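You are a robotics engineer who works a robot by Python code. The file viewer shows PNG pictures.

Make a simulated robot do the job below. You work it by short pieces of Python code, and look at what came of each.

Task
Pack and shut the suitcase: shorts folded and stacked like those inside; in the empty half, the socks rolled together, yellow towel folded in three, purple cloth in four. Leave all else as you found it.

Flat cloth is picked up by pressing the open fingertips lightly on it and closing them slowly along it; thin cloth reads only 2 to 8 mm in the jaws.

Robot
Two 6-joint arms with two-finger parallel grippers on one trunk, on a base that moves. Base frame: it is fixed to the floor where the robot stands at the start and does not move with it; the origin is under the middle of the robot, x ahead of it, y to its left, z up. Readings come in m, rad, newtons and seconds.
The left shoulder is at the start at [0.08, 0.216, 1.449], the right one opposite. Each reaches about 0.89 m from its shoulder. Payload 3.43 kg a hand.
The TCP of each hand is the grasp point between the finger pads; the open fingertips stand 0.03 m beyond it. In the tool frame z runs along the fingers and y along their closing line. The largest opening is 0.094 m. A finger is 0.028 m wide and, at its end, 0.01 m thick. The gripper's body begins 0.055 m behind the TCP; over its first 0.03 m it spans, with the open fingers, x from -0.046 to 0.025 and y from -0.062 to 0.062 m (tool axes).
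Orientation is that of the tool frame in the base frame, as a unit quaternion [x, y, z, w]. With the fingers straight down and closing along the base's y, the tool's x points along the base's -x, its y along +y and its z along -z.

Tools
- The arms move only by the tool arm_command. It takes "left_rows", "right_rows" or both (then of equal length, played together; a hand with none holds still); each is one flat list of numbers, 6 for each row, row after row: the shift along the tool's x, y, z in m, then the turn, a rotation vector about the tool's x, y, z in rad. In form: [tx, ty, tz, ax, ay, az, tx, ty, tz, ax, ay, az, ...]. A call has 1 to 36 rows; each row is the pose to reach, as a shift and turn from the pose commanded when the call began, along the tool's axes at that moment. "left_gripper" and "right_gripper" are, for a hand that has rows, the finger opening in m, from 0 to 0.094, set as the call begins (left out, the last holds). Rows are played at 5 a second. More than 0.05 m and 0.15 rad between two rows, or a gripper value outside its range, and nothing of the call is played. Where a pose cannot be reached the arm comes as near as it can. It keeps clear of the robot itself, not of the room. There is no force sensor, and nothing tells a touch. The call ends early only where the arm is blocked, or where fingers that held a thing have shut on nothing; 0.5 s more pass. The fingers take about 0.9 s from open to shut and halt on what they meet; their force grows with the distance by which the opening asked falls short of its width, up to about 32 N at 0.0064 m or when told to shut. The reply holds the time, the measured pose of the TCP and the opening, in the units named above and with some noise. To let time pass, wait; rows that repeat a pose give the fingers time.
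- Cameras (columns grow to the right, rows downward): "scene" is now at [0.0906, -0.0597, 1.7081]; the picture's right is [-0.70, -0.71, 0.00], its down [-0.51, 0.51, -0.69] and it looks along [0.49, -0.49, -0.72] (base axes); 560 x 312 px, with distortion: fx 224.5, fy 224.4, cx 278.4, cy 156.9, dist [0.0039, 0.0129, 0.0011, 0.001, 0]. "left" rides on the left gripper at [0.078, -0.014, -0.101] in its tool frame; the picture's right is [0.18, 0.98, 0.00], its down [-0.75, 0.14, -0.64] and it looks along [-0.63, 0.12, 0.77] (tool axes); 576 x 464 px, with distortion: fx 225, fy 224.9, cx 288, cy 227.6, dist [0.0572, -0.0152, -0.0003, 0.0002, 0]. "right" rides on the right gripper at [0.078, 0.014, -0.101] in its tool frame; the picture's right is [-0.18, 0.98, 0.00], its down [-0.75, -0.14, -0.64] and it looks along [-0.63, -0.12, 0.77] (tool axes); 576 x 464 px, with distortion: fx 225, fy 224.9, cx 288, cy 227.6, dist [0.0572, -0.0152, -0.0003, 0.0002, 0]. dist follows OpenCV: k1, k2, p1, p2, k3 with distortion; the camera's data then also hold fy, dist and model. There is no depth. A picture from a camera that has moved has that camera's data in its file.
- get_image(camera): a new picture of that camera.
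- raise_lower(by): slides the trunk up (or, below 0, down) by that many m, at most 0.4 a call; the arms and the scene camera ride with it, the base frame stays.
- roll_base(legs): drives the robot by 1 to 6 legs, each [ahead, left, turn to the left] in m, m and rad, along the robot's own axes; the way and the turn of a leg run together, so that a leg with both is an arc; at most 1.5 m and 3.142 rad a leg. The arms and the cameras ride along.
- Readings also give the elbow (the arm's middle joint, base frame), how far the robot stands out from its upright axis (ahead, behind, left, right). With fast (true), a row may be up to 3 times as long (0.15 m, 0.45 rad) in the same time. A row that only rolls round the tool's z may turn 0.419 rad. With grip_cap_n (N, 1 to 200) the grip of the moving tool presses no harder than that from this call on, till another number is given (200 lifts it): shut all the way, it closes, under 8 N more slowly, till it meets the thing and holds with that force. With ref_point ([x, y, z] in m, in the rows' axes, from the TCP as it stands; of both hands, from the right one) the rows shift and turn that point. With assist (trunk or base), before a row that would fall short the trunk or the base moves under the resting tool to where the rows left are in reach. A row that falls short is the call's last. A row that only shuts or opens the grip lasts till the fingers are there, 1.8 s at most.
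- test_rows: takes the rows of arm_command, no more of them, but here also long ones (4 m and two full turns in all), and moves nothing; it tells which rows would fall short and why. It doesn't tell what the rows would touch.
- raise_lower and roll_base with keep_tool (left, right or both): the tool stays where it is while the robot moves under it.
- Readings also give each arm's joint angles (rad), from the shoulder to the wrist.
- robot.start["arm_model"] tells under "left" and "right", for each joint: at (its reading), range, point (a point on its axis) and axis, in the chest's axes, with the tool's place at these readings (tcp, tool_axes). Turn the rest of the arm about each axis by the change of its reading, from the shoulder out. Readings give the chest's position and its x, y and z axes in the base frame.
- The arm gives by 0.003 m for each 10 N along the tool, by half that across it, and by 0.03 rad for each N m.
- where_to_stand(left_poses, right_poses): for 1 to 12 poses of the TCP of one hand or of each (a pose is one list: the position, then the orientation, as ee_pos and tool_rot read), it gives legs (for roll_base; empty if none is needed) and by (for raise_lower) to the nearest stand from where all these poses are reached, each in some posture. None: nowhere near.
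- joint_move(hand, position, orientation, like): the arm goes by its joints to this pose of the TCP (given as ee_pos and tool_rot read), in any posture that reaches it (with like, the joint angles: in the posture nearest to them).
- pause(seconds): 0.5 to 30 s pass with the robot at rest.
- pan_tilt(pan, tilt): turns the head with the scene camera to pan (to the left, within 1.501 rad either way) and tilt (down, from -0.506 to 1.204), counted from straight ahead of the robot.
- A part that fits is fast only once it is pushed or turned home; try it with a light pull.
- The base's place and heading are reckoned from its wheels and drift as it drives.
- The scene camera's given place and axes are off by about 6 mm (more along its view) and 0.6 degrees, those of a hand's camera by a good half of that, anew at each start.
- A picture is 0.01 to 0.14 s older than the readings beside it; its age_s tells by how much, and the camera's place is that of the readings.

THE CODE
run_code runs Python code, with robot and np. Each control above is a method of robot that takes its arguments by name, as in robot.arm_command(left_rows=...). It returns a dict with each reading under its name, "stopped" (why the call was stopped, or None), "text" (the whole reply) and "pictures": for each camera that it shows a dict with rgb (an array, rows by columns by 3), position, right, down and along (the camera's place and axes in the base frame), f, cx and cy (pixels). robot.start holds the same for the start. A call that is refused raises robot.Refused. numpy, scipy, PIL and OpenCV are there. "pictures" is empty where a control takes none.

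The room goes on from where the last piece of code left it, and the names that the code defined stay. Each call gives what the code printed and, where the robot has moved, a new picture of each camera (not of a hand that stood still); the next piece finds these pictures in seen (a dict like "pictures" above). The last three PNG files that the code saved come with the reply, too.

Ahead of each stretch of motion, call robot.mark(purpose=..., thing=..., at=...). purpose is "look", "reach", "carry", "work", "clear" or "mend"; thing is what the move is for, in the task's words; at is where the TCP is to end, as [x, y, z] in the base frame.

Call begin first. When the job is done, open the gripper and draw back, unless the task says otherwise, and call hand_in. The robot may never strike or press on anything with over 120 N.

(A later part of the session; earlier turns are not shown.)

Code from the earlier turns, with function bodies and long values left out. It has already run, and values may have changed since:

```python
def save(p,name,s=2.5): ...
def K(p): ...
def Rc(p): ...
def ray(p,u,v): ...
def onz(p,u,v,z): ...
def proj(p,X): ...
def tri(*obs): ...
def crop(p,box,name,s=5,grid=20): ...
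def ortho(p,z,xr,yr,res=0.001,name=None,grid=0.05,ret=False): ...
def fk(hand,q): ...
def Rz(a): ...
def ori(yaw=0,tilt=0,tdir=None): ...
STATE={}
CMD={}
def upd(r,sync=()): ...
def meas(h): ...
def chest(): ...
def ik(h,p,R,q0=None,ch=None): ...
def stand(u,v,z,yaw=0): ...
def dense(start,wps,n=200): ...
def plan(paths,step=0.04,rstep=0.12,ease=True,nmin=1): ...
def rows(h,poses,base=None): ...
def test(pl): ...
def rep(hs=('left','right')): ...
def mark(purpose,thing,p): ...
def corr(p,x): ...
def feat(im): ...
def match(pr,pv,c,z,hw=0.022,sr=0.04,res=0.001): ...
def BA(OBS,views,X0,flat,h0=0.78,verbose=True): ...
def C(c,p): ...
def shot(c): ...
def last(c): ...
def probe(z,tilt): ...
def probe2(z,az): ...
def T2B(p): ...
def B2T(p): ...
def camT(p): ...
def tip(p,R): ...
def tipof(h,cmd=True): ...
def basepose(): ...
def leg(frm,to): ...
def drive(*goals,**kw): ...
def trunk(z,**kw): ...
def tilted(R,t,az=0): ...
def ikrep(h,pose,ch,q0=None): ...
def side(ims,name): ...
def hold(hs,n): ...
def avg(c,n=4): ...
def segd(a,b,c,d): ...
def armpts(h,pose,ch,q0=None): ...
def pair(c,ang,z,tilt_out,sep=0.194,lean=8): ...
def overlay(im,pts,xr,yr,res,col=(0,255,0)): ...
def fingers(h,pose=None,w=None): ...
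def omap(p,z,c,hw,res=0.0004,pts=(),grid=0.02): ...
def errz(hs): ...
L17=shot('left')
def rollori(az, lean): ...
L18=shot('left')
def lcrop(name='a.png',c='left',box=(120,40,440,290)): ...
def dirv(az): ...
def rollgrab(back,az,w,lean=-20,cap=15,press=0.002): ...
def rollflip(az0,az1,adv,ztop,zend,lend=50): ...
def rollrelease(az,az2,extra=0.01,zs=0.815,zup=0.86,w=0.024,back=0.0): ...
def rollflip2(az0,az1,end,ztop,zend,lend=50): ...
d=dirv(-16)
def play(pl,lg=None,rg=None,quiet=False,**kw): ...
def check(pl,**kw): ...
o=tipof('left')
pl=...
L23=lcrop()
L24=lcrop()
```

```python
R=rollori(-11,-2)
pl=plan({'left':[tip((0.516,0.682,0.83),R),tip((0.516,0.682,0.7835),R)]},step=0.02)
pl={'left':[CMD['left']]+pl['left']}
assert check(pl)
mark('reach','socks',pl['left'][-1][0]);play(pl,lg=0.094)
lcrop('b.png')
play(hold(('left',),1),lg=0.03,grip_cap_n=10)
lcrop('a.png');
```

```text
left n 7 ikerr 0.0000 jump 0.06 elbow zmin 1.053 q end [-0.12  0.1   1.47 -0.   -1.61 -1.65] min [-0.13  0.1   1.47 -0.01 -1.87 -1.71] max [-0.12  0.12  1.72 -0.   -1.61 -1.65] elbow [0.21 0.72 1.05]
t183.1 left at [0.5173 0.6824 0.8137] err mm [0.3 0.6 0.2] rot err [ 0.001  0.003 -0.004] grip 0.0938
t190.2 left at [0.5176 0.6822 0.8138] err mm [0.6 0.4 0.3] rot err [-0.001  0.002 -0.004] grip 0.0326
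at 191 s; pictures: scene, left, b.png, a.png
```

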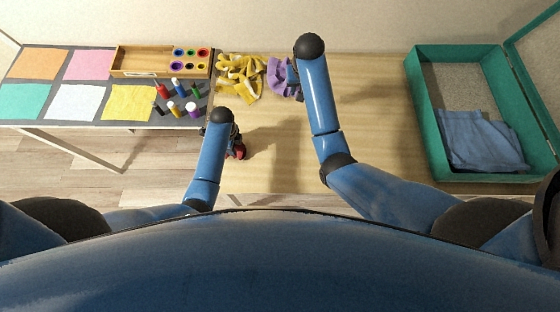

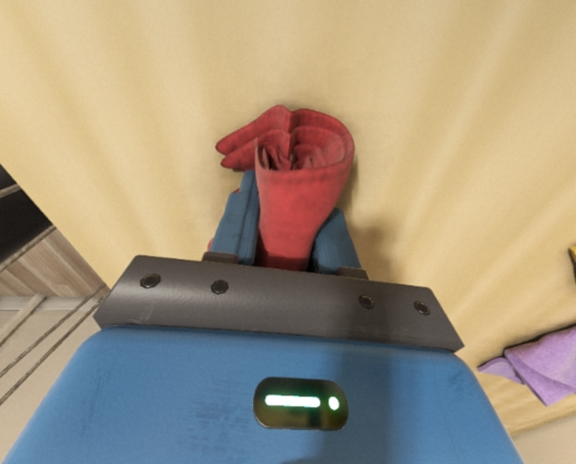

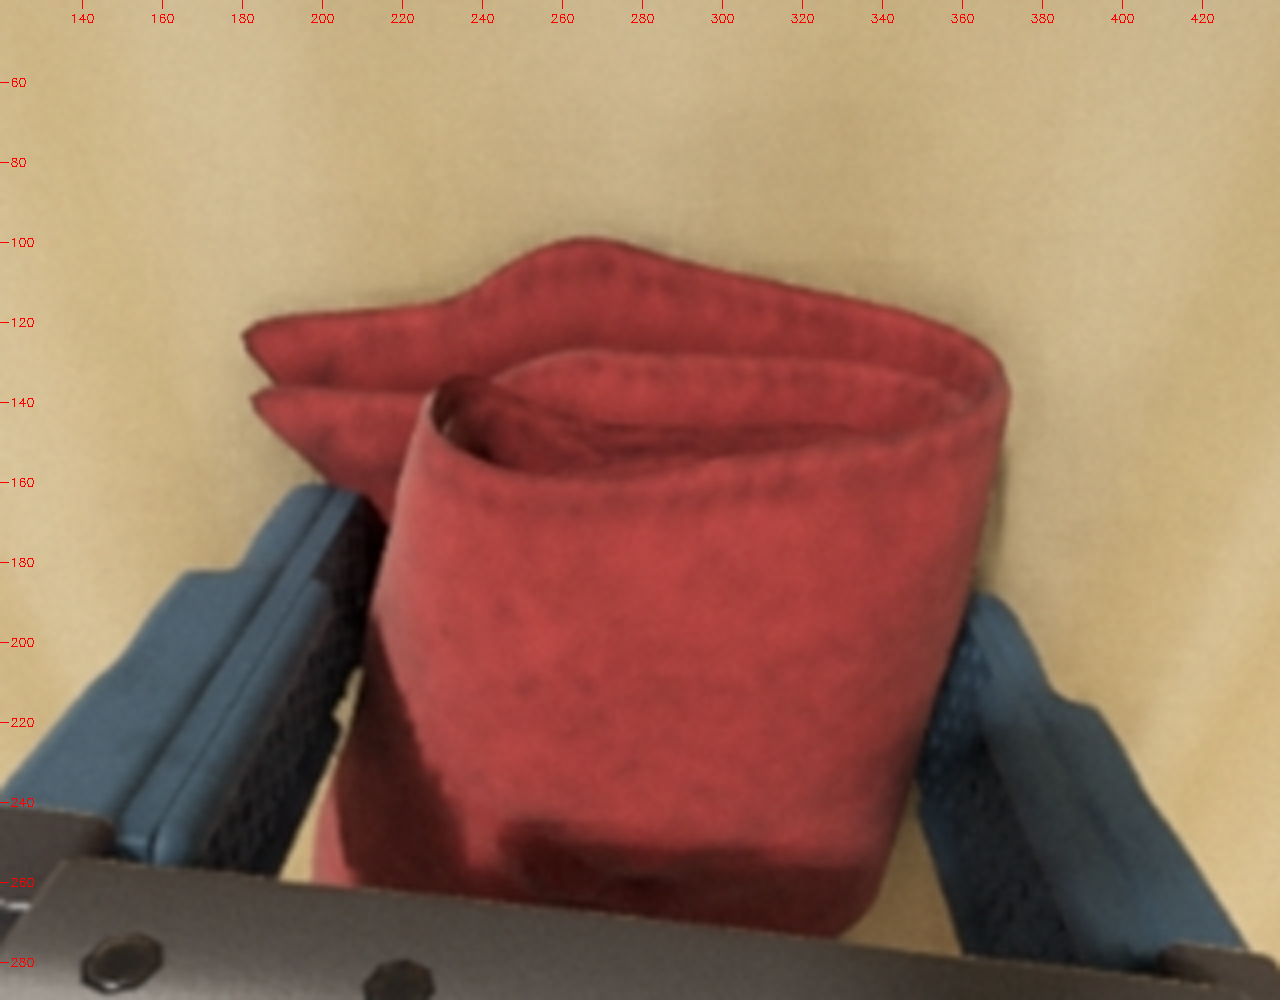

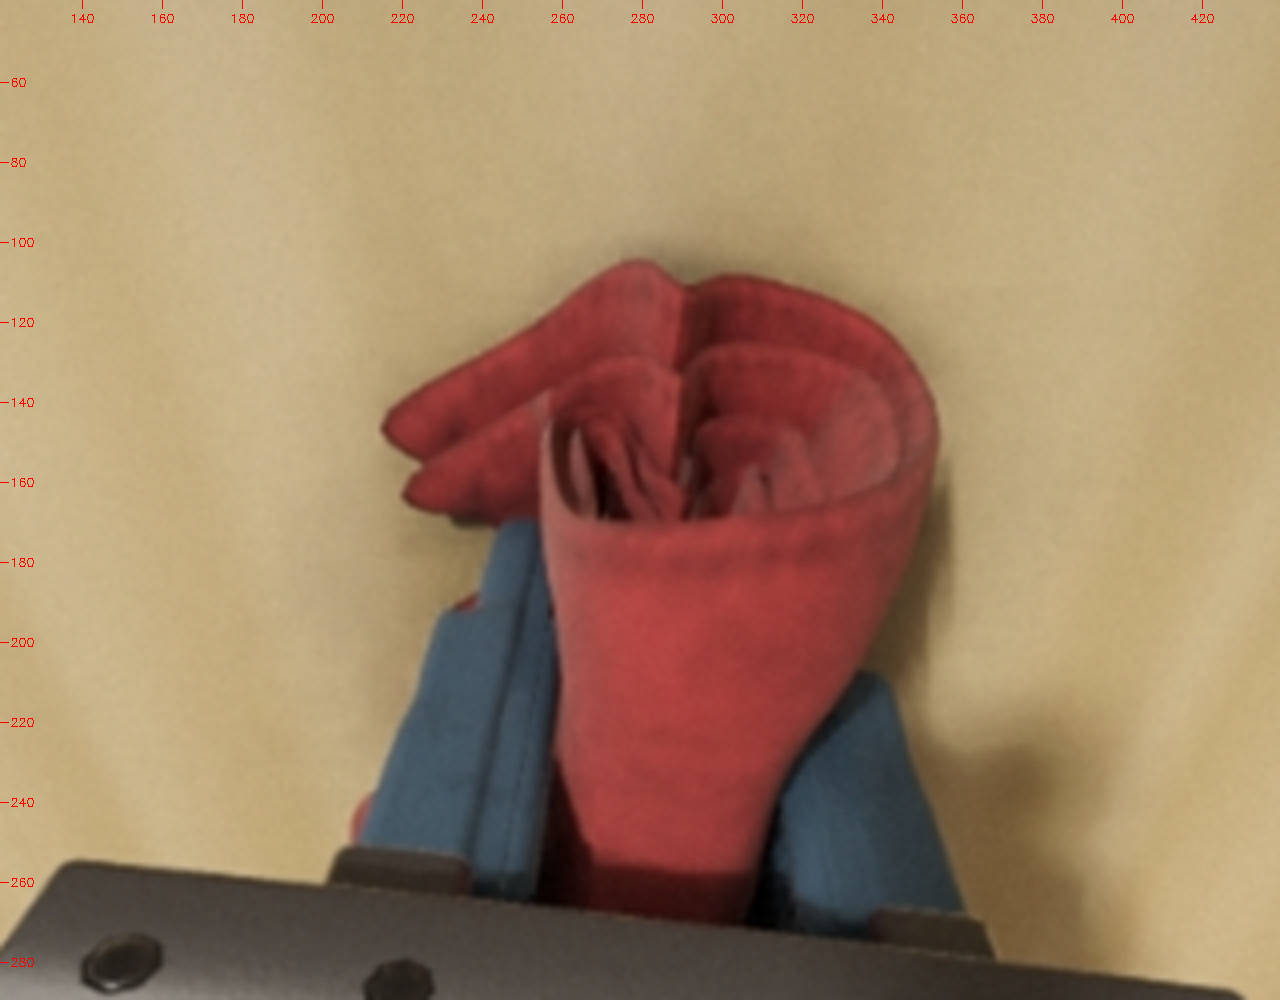

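```python
def rel(p,frm,to):
    """where p (table frame, with the base at 'frm') must be now (base at 'to') to ride there"""
    Ra=Rz(to[2]-frm[2]);return np.array([to[0],to[1],0])+Ra@(np.array(p,float)-[frm[0],frm[1],0]),Ra
def now():
    b=basepose();return (b[0],b[1],np.degrees(b[2]))
goal=(0.175,-0.22,-12)
pL,Ra=rel((0.925,-0.19,0.965),goal,now());pR,_=rel((0.53,-0.32,1.07),goal,now())
pl=plan({'left':[tip((0.53,0.684,0.87),rollori(-8,4)),tip(pL,Ra@rollori(0,12))],'right':[tip((0.58,0.44,1.02),ori(3,18)),tip(pR,Ra@ori(0,42))]},step=0.035)
assert check(pl)
mark('carry','socks',pl['left'][-1][0]);play(pl)
lcrop('a.png');
```

```text
left n 12 ikerr 0.0000 jump 0.17 elbow zmin 1.052 q end [-0.07  0.78  0.95 -0.06 -1.53 -1.3 ] min [-0.12  0.08  0.95 -0.06 -1.85 -1.64] max [-0.07  0.78  1.8   0.   -1.53 -1.3 ] elbow [0.42 0.71 1.18]
right n 12 ikerr 0.0028 jump 0.15 elbow zmin 1.046 q end [-0.87 -0.23  2.57 -0.43 -1.71  0.46] min [-0.87 -0.23  1.69 -0.43 -1.96  0.2 ] max [-0.29  0.41  2.57 -0.05 -1.71  0.46] elbow [0.11 0.26 1.05]
right hand would fall short: row 11, 12 (row 11: joint 3 at its end (1 is at the shoulder); short by 0.006 m and 0.017 rad; the last pose is in reach with the trunk moved by 0.05 m; with assist the robot looks for a place from which the rows are in reach)
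Traceback (most recent call last):
  File "code62", line 10, in <module>
    assert check(pl)
           ~~~~~^^^^
AssertionError
at 195 s; pictures: scene
```

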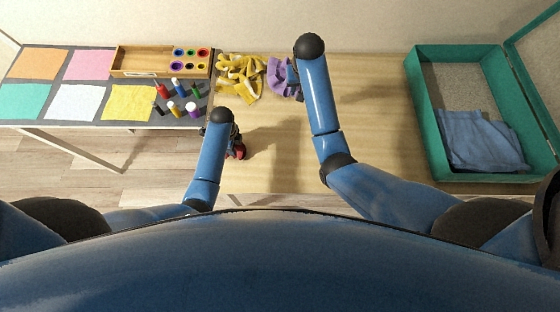

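```python
pR,_=rel((0.62,-0.37,1.06),goal,now())
pl=plan({'left':[tip((0.53,0.684,0.87),rollori(-8,4)),tip(pL,Ra@rollori(0,12))],'right':[tip((0.60,0.44,1.02),ori(10,18)),tip(pR,Ra@ori(0,30))]},step=0.035)
assert check(pl)
mark('carry','socks',pl['left'][-1][0]);play(pl)
lcrop('a.png');
if STATE['left_grip_width']>0.02:
    mark('carry','socks',(0.92,-0.19,0.99))
    drive((0.10,0.10,-4),goal);print(tipof('left'),tipof('right'))
    P25=avg('scene');ortho(P25,0.79,(0.3,1.1),(-0.65,0.15),res=0.0008,name='b.png')
    L25=shot('left');ortho(L25,0.79,(0.7,1.1),(-0.45,-0.02),res=0.0005,grid=0.02,name='c.png')
```

```text
left n 12 ikerr 0.0000 jump 0.17 elbow zmin 1.052 q end [-0.07  0.78  0.95 -0.06 -1.53 -1.3 ] min [-0.12  0.08  0.95 -0.06 -1.85 -1.64] max [-0.07  0.78  1.8   0.   -1.53 -1.3 ] elbow [0.42 0.71 1.18]
right n 12 ikerr 0.0000 jump 0.13 elbow zmin 1.051 q end [-0.46  0.07  2.34 -0.13 -1.9   0.18] min [-0.46  0.07  1.68 -0.13 -1.96  0.13] max [-0.28  0.42  2.34 -0.04 -1.87  0.18] elbow [0.19 0.32 1.05]
t197.8 left at [0.7763 0.6936 0.9939] err mm [ 0.9  0.2 -0.4] rot err [0.001 0.002 0.   ] grip 0.0309
t197.8 right at [0.5064 0.4521 1.0859] err mm [ 0.1  0.2 -0.1] rot err [-0.     0.004 -0.004] grip 0.0284
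base [ 0.171 -0.214] -11.9 stopped None
[ 0.9219 -0.1858  0.9644] [ 0.6162 -0.365   1.0594]
at 204 s; pictures: scene, right, left, a.png, b.png, c.png
```

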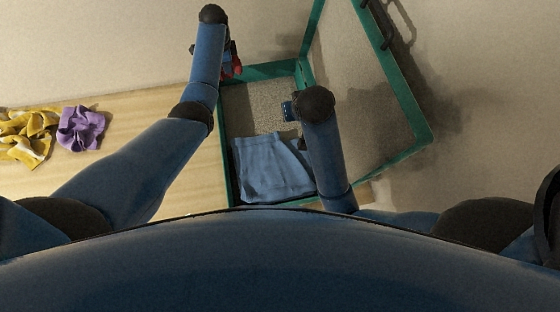

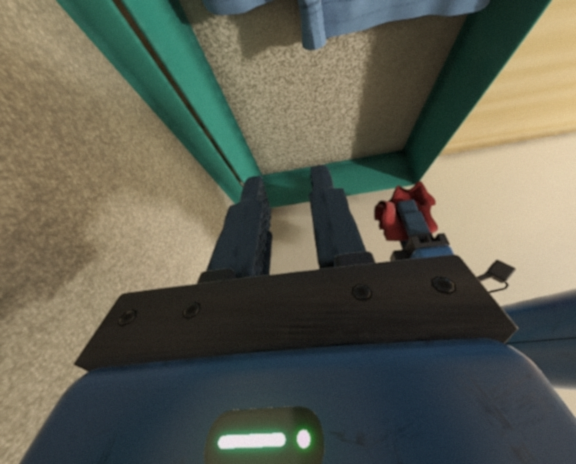

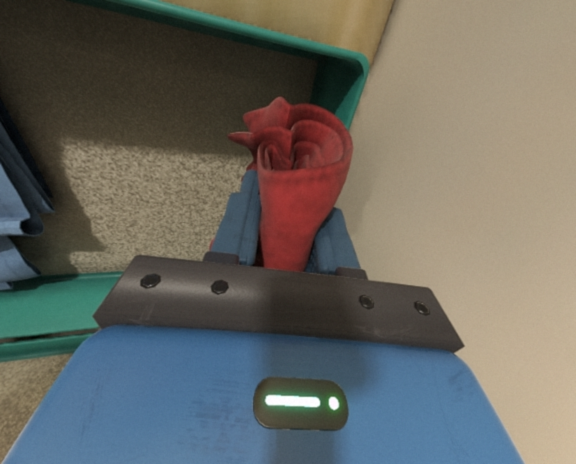

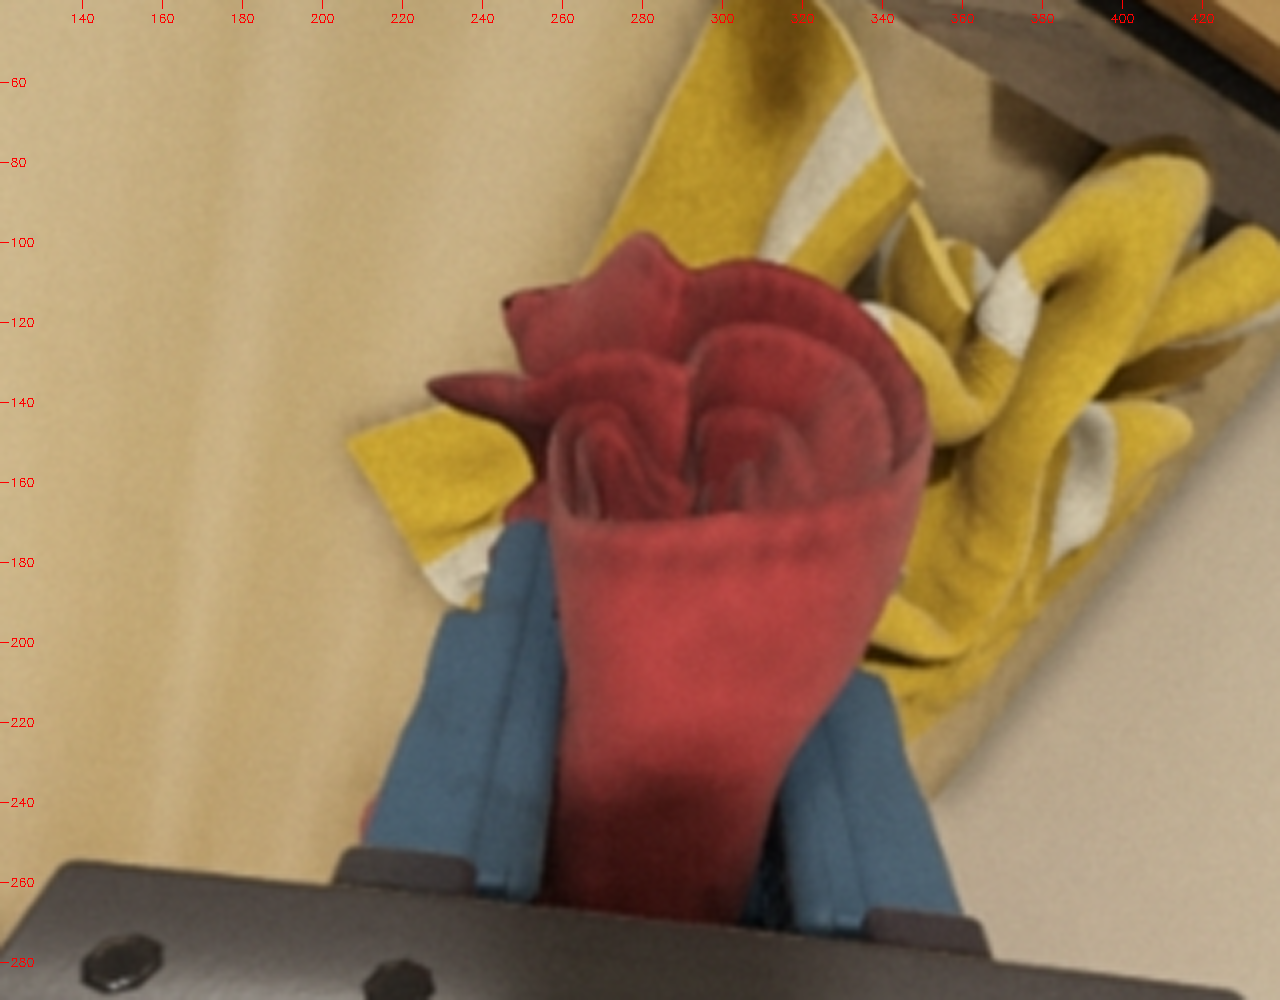

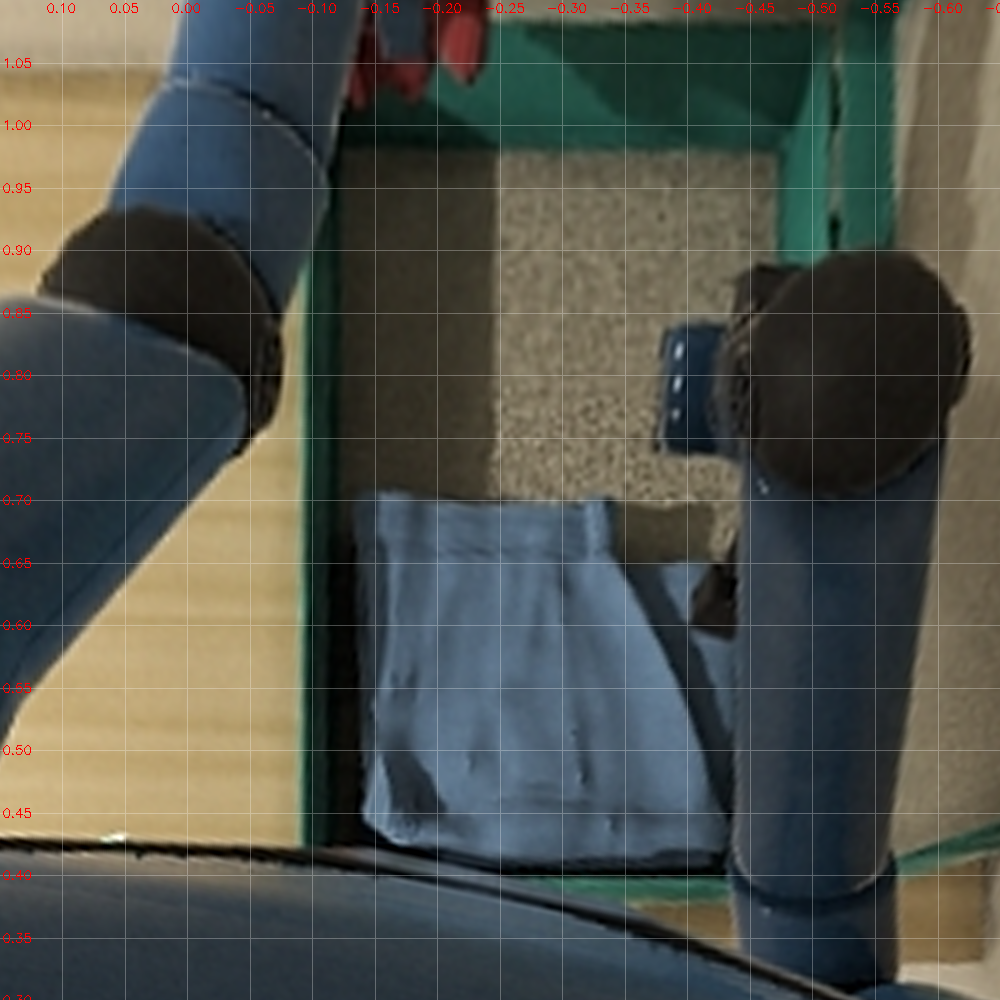

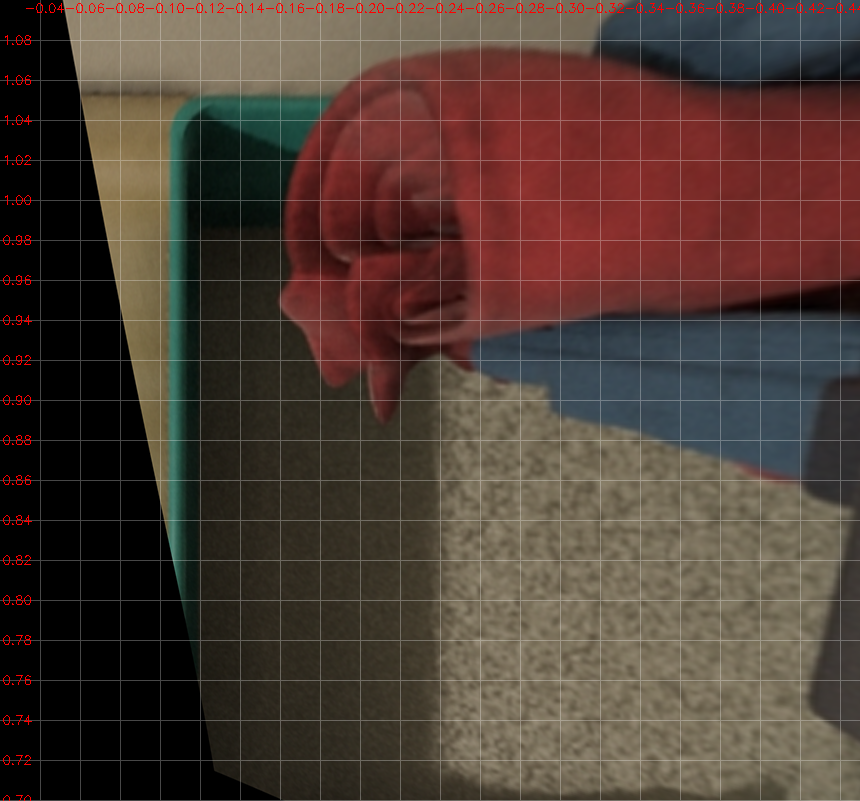

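```python
mark('carry','socks',(0.935,-0.183,0.83))
trunk(1.275);print(tipof('left'))
pl=plan({'left':[tip((0.93,-0.184,0.81),rollori(0,12)),tip((0.942,-0.183,0.796),rollori(0,13))]},step=0.014)
assert check(pl)
play(pl)
lcrop('a.png');R26=shot('right');crop(R26,(280,40,520,240),'b.png',5)
```

```text
chest z 1.275 stopped None
[ 0.9217 -0.184   0.8311]
left n 5 ikerr 0.0000 jump 0.07 elbow zmin 1.047 q end [-0.06  0.87  0.68 -0.06 -1.33 -1.29] min [-0.07  0.79  0.68 -0.06 -1.51 -1.3 ] max [-0.06  0.87  0.92 -0.06 -1.33 -1.29] elbow [ 0.58 -0.1   1.07]
t208.4 left at [ 0.9344 -0.1827  0.8253] err mm [-0.8  0.3  0.1] rot err [-0.004  0.003 -0.002] grip 0.0309
at 208 s; pictures: scene, right, left, a.png, b.png
```

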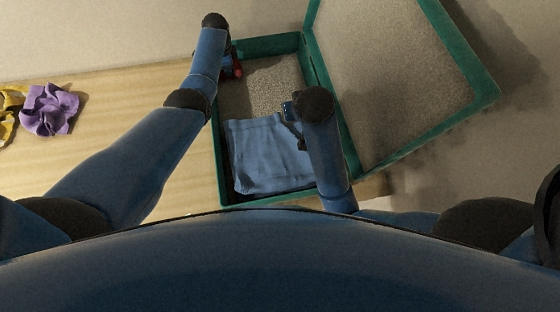

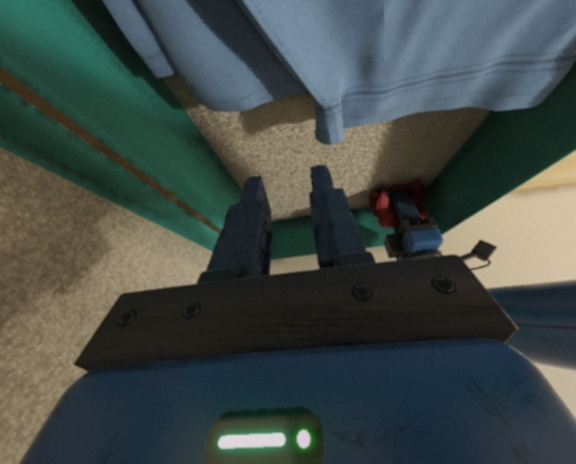

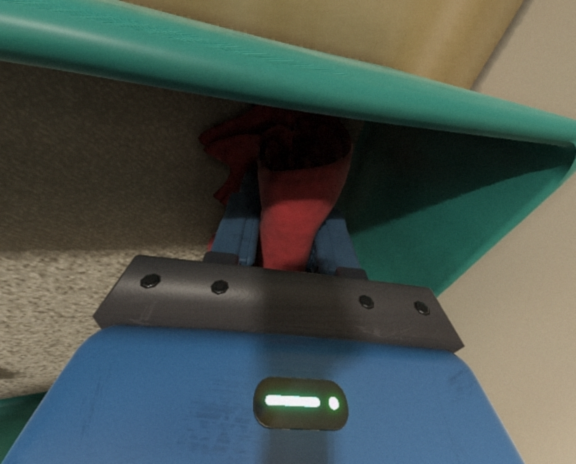

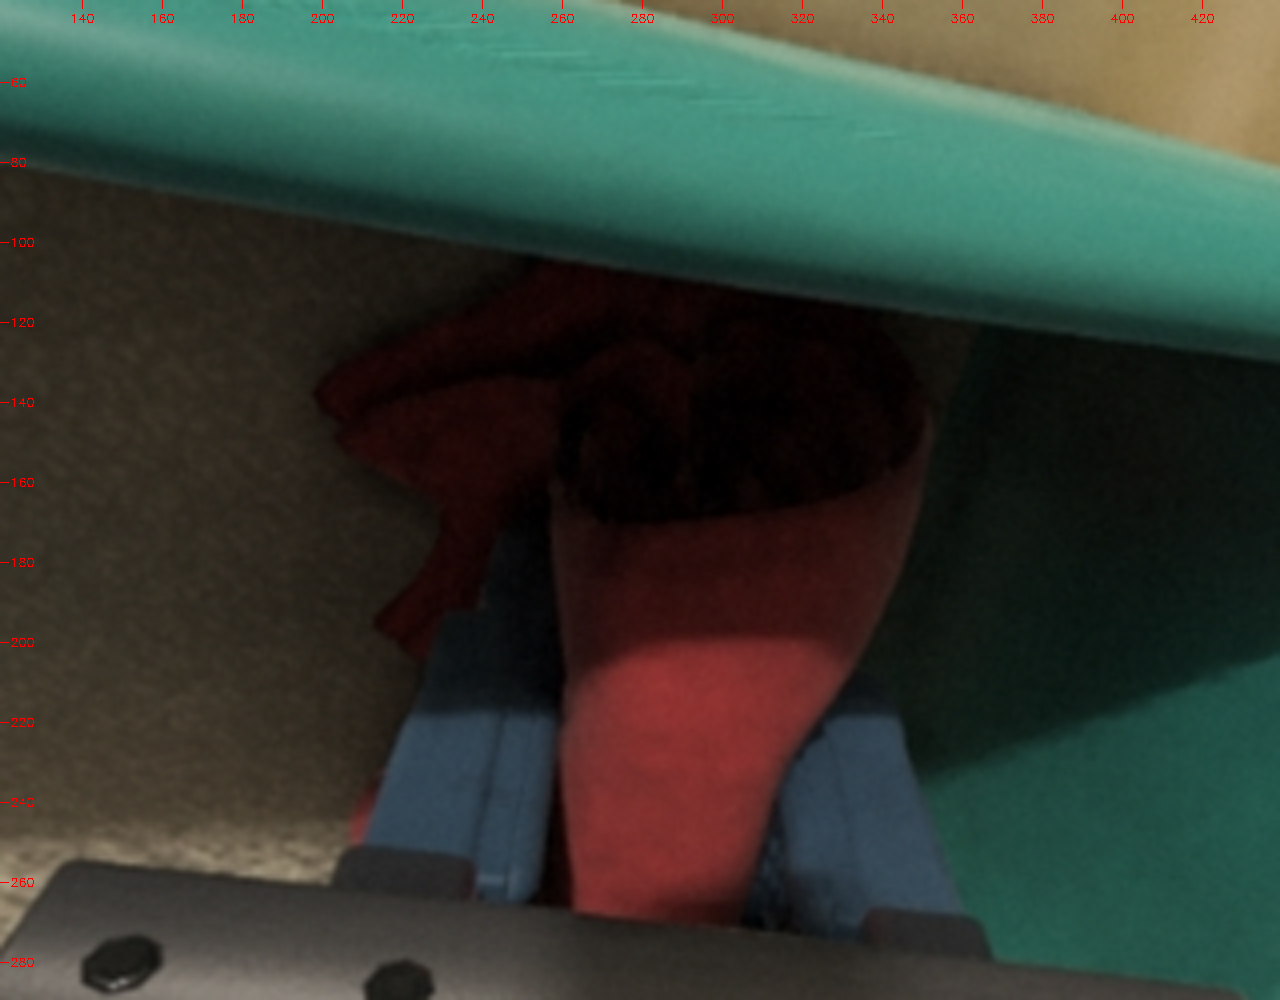

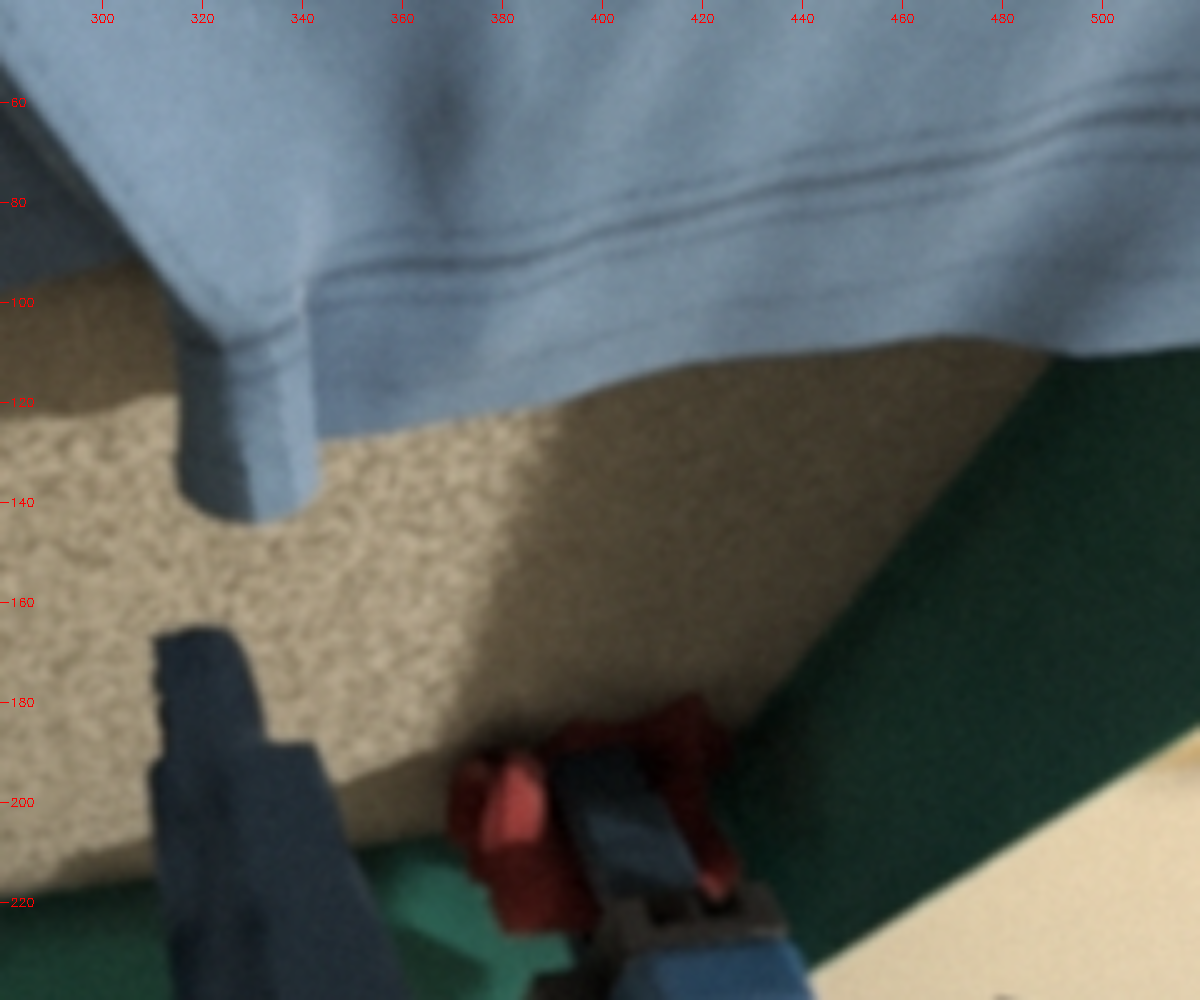

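```python
R=rollori(0,13)
pl=plan({'left':[tip((0.934,-0.183,0.80),R),tip((0.925,-0.183,0.84),R),tip((0.90,-0.18,0.91),rollori(0,15))]},step=0.022)
pl={'left':[tip((0.938,-0.183,0.797),R)]*2+pl['left']}
assert check(pl)
mark('clear','socks',pl['left'][-1][0]);play(pl,lg=0.056,grip_cap_n=30)
def bright(p,g=0.6):
    q=dict(p);q['rgb']=(255*(p['rgb']/255.)**g).astype(np.uint8);return q
L27=avg('left');crop(bright(L27),(180,20,440,230),'a.png',5);R27=avg('right');crop(bright(R27),(320,130,480,260),'b.png',7)
P27=avg('scene');crop(bright(P27,.8),(190,20,360,220),'c.png',6)
```

```text
left n 9 ikerr 0.0000 jump 0.11 elbow zmin 1.029 q end [-0.08  0.72  1.31 -0.08 -1.78 -1.31] min [-0.08  0.72  0.72 -0.08 -1.78 -1.31] max [-0.06  0.85  1.31 -0.06 -1.35 -1.29] elbow [ 0.55 -0.09  1.03]
t210.7 left at [ 0.8919 -0.1798  0.9372] err mm [-0.3  0.2 -1.8] rot err [ 0.005  0.003 -0.   ] grip 0.0559
at 211 s; pictures: scene, left, a.png, b.png, c.png
```

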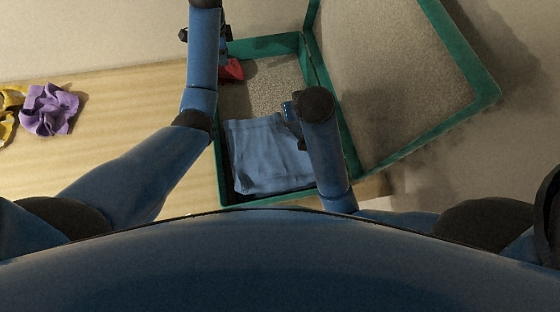

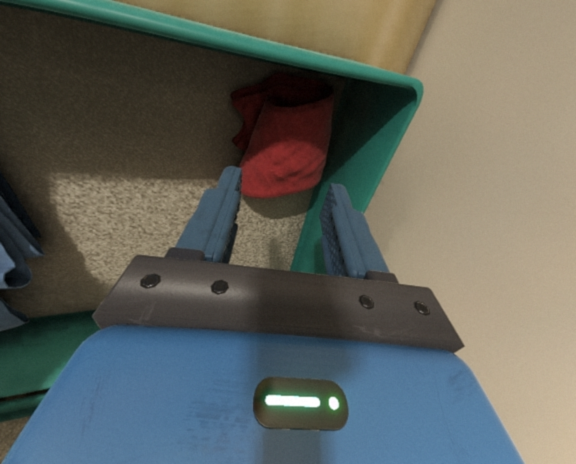

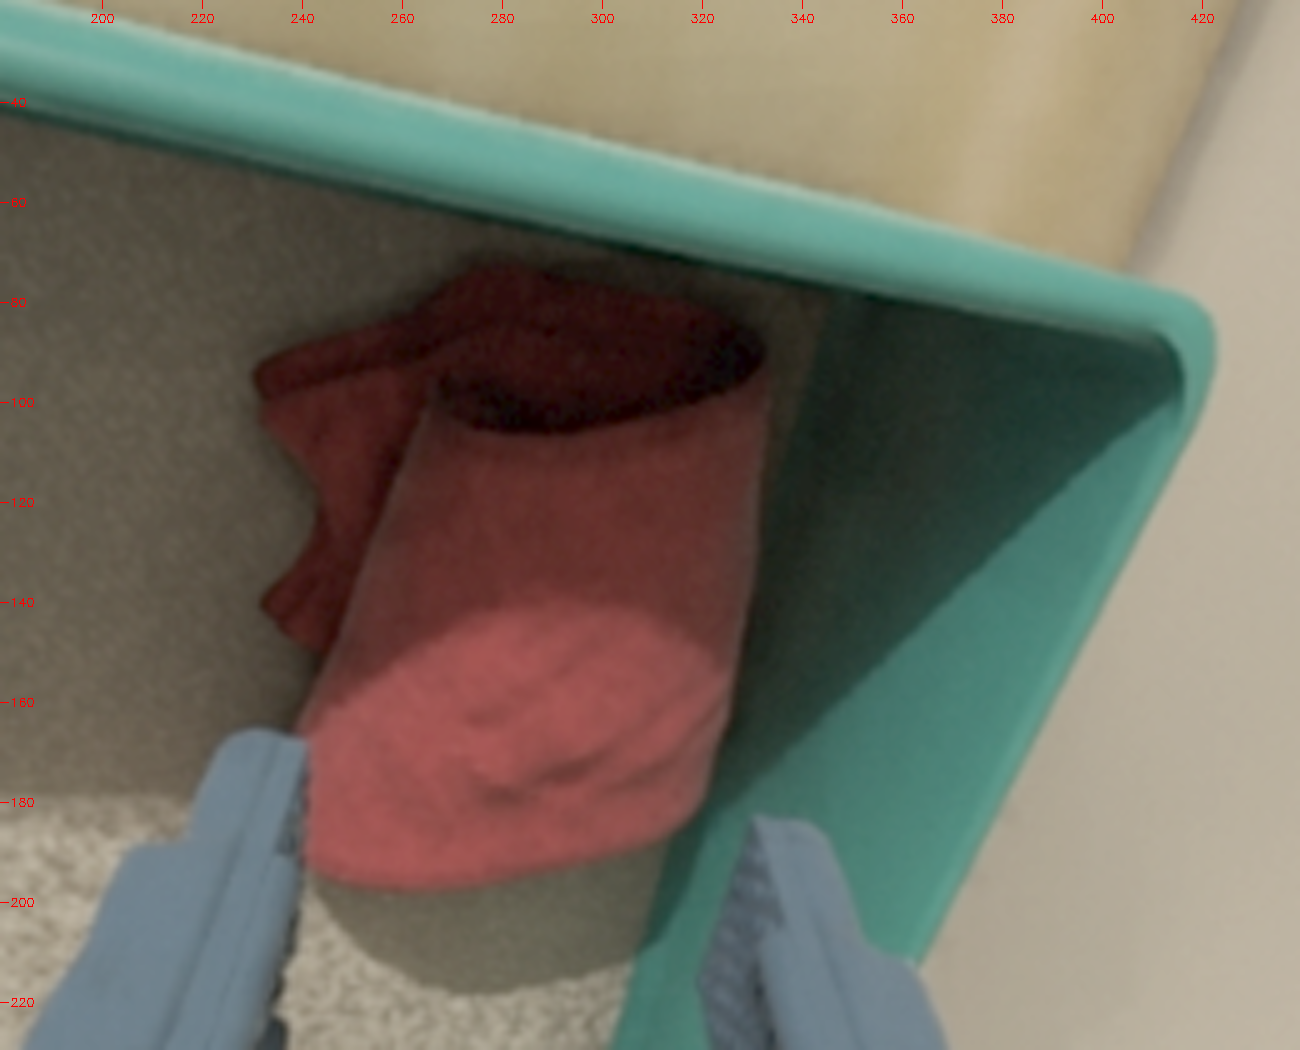

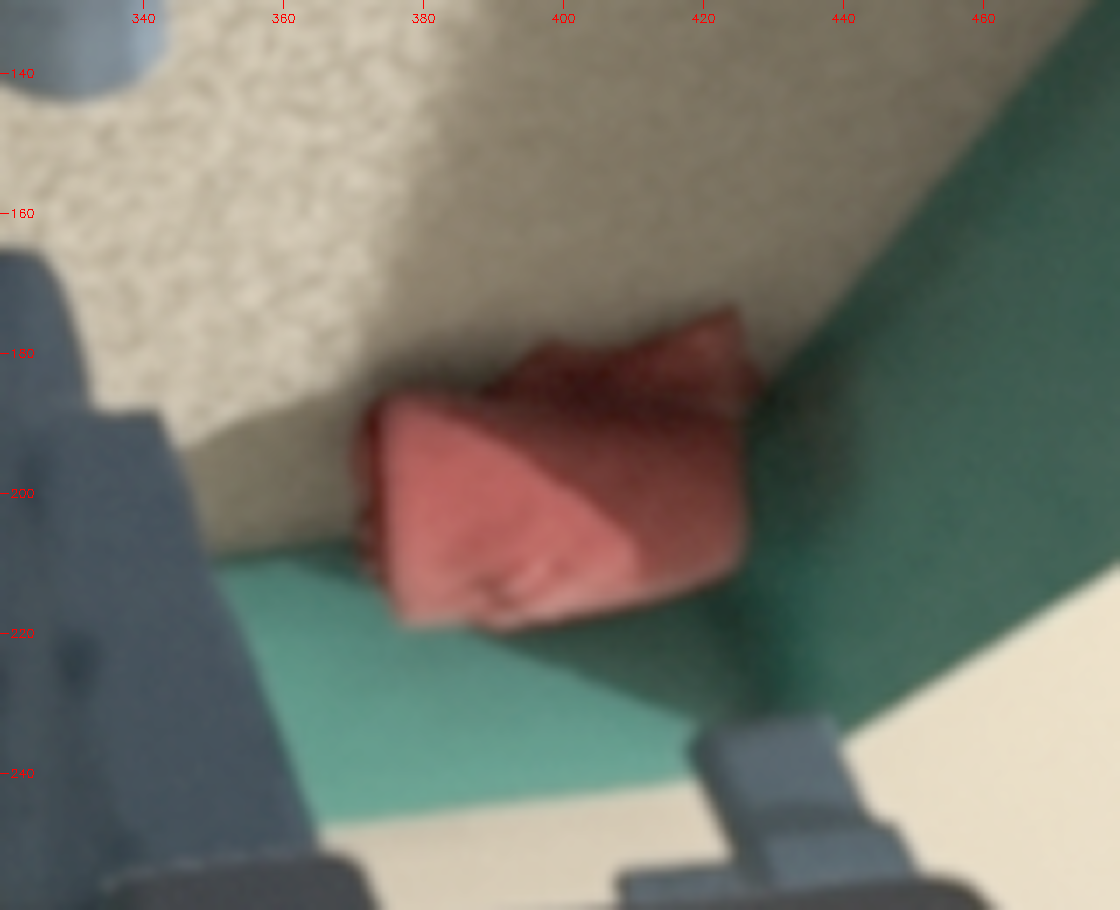

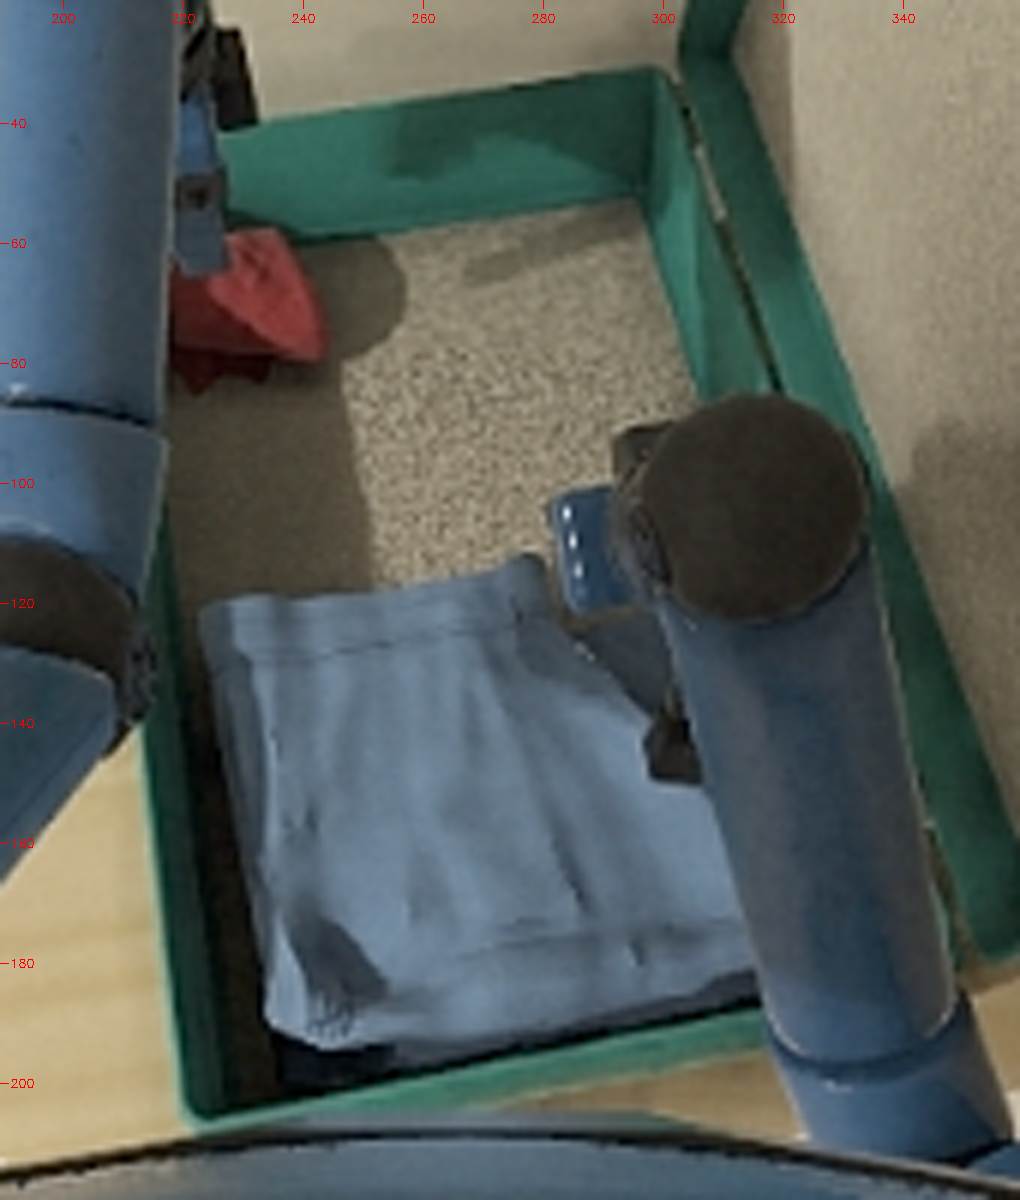

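```python
mark('reach','yellow towel',(0.84,0.68,0.94))
drive((0.13,0.10,-2),(0.16,0.40,8));print(tipof('left'),tipof('right'))
P28=avg('scene');ortho(P28,0.79,(0.6,1.1),(0.3,0.95),res=0.0006,name='a.png')
L28=avg('left');save(L28,'b.png',2.2)
side([omap(L18,0.785,(0.82,0.70),0.13),omap(L17,0.785,(0.82,0.70),0.13)],'c.png')
```

```text
base [0.166 0.4  ] 7.2 stopped None
[0.8417 0.6672 0.9085] [0.6339 0.4007 0.9249]
at 216 s; pictures: scene, right, left, a.png, b.png, c.png
```

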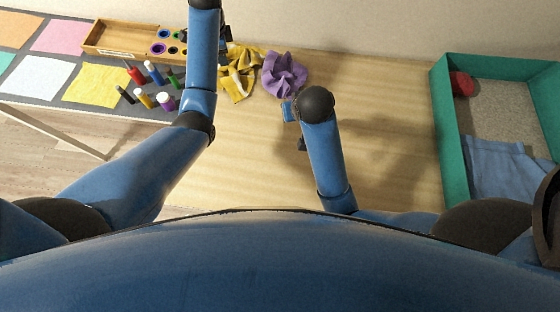

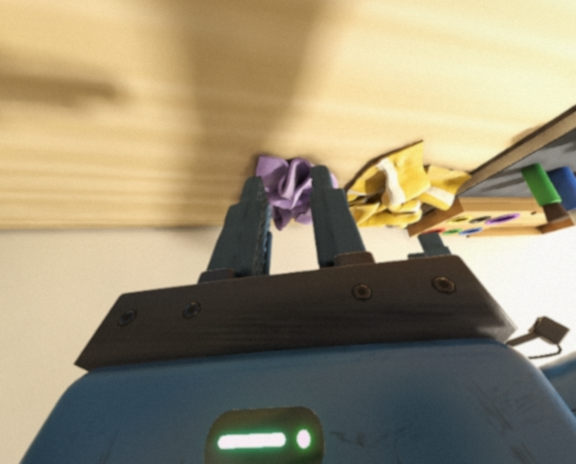

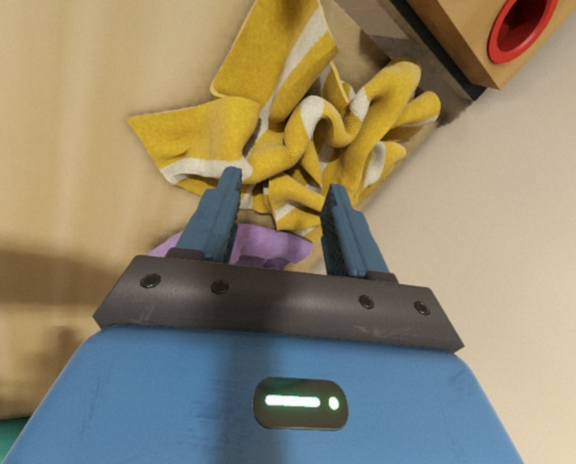

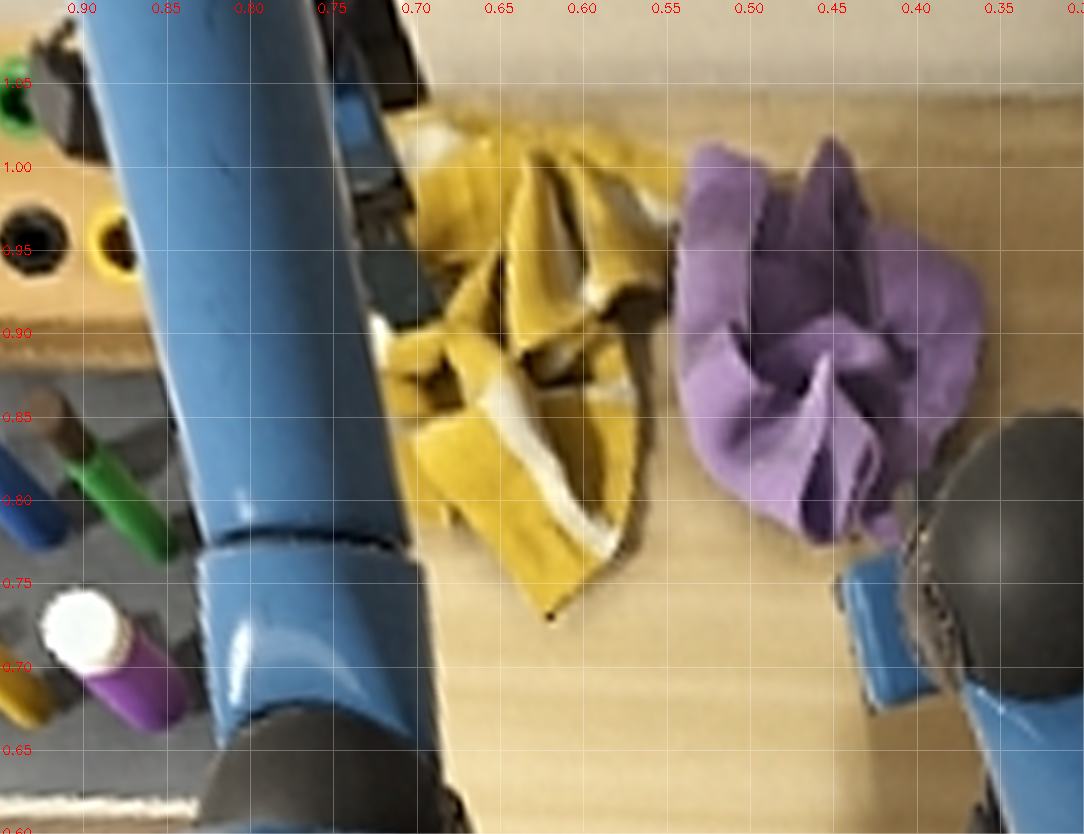

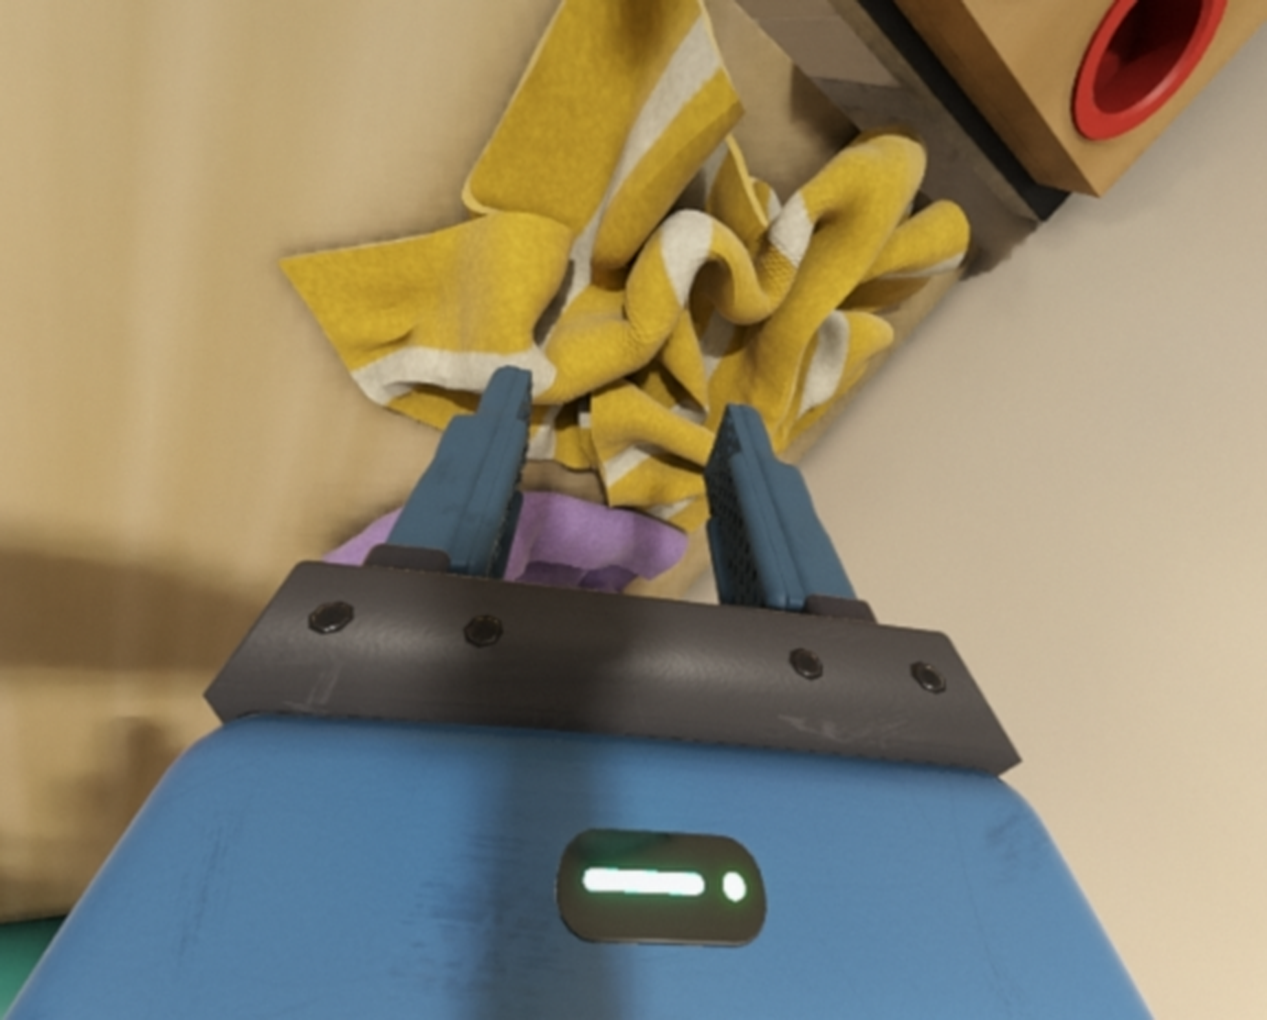

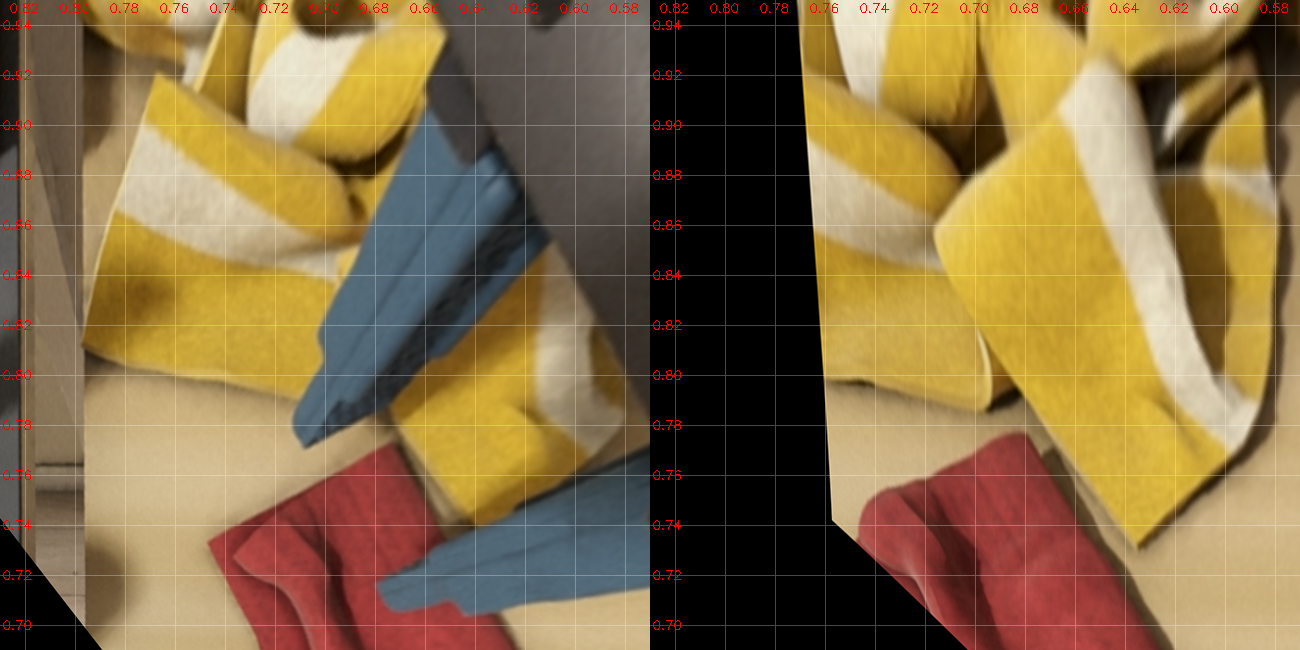

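```python
RL=tilted(ori(-103,8),4,0);RR=ori(33,12)
pl=plan({'left':[tip((0.83,0.73,0.895),ori(-95,9,-30)),tip((0.815,0.762,0.835),RL)],'right':[tip((0.70,0.54,0.89),ori(27,16)),tip((0.757,0.62,0.835),RR)]},step=0.035)
assert check(pl)
mark('reach','yellow towel',pl['right'][-1][0]);play(pl,lg=0.036,rg=0.036)
L29=shot('left');R29=shot('right')
side([omap(L29,0.785,(0.82,0.72),0.12,pts=fingers('left')),omap(R29,0.785,(0.78,0.65),0.12,pts=fingers('right'))],'a.png')
```

```text
left n 10 ikerr 0.0000 jump 0.10 elbow zmin 1.028 q end [ 0.16  0.84  0.87  0.14 -1.71 -2.07] min [-0.06  0.72  0.87 -0.05 -1.82 -2.07] max [ 0.16  0.84  1.31  0.14 -1.71 -1.36] elbow [0.5  0.7  1.06]
right n 10 ikerr 0.0000 jump 0.18 elbow zmin 0.920 q end [-0.61  0.77  0.99 -0.03 -1.56  0.15] min [-0.61  0.12  0.99 -0.13 -1.94  0.15] max [-0.49  0.77  2.28 -0.03 -1.56  0.21] elbow [0.48 0.38 1.04]
t218.1 left at [0.8136 0.7653 0.8644] err mm [-0.3 -0.8 -0.3] rot err [-0.004 -0.002 -0.001] grip 0.0359
t218.1 right at [0.7521 0.6158 0.8649] err mm [ 0.4 -0.8  0.6] rot err [ 0.    -0.002 -0.006] grip 0.0364
at 218 s; pictures: scene, right, left, a.png
```

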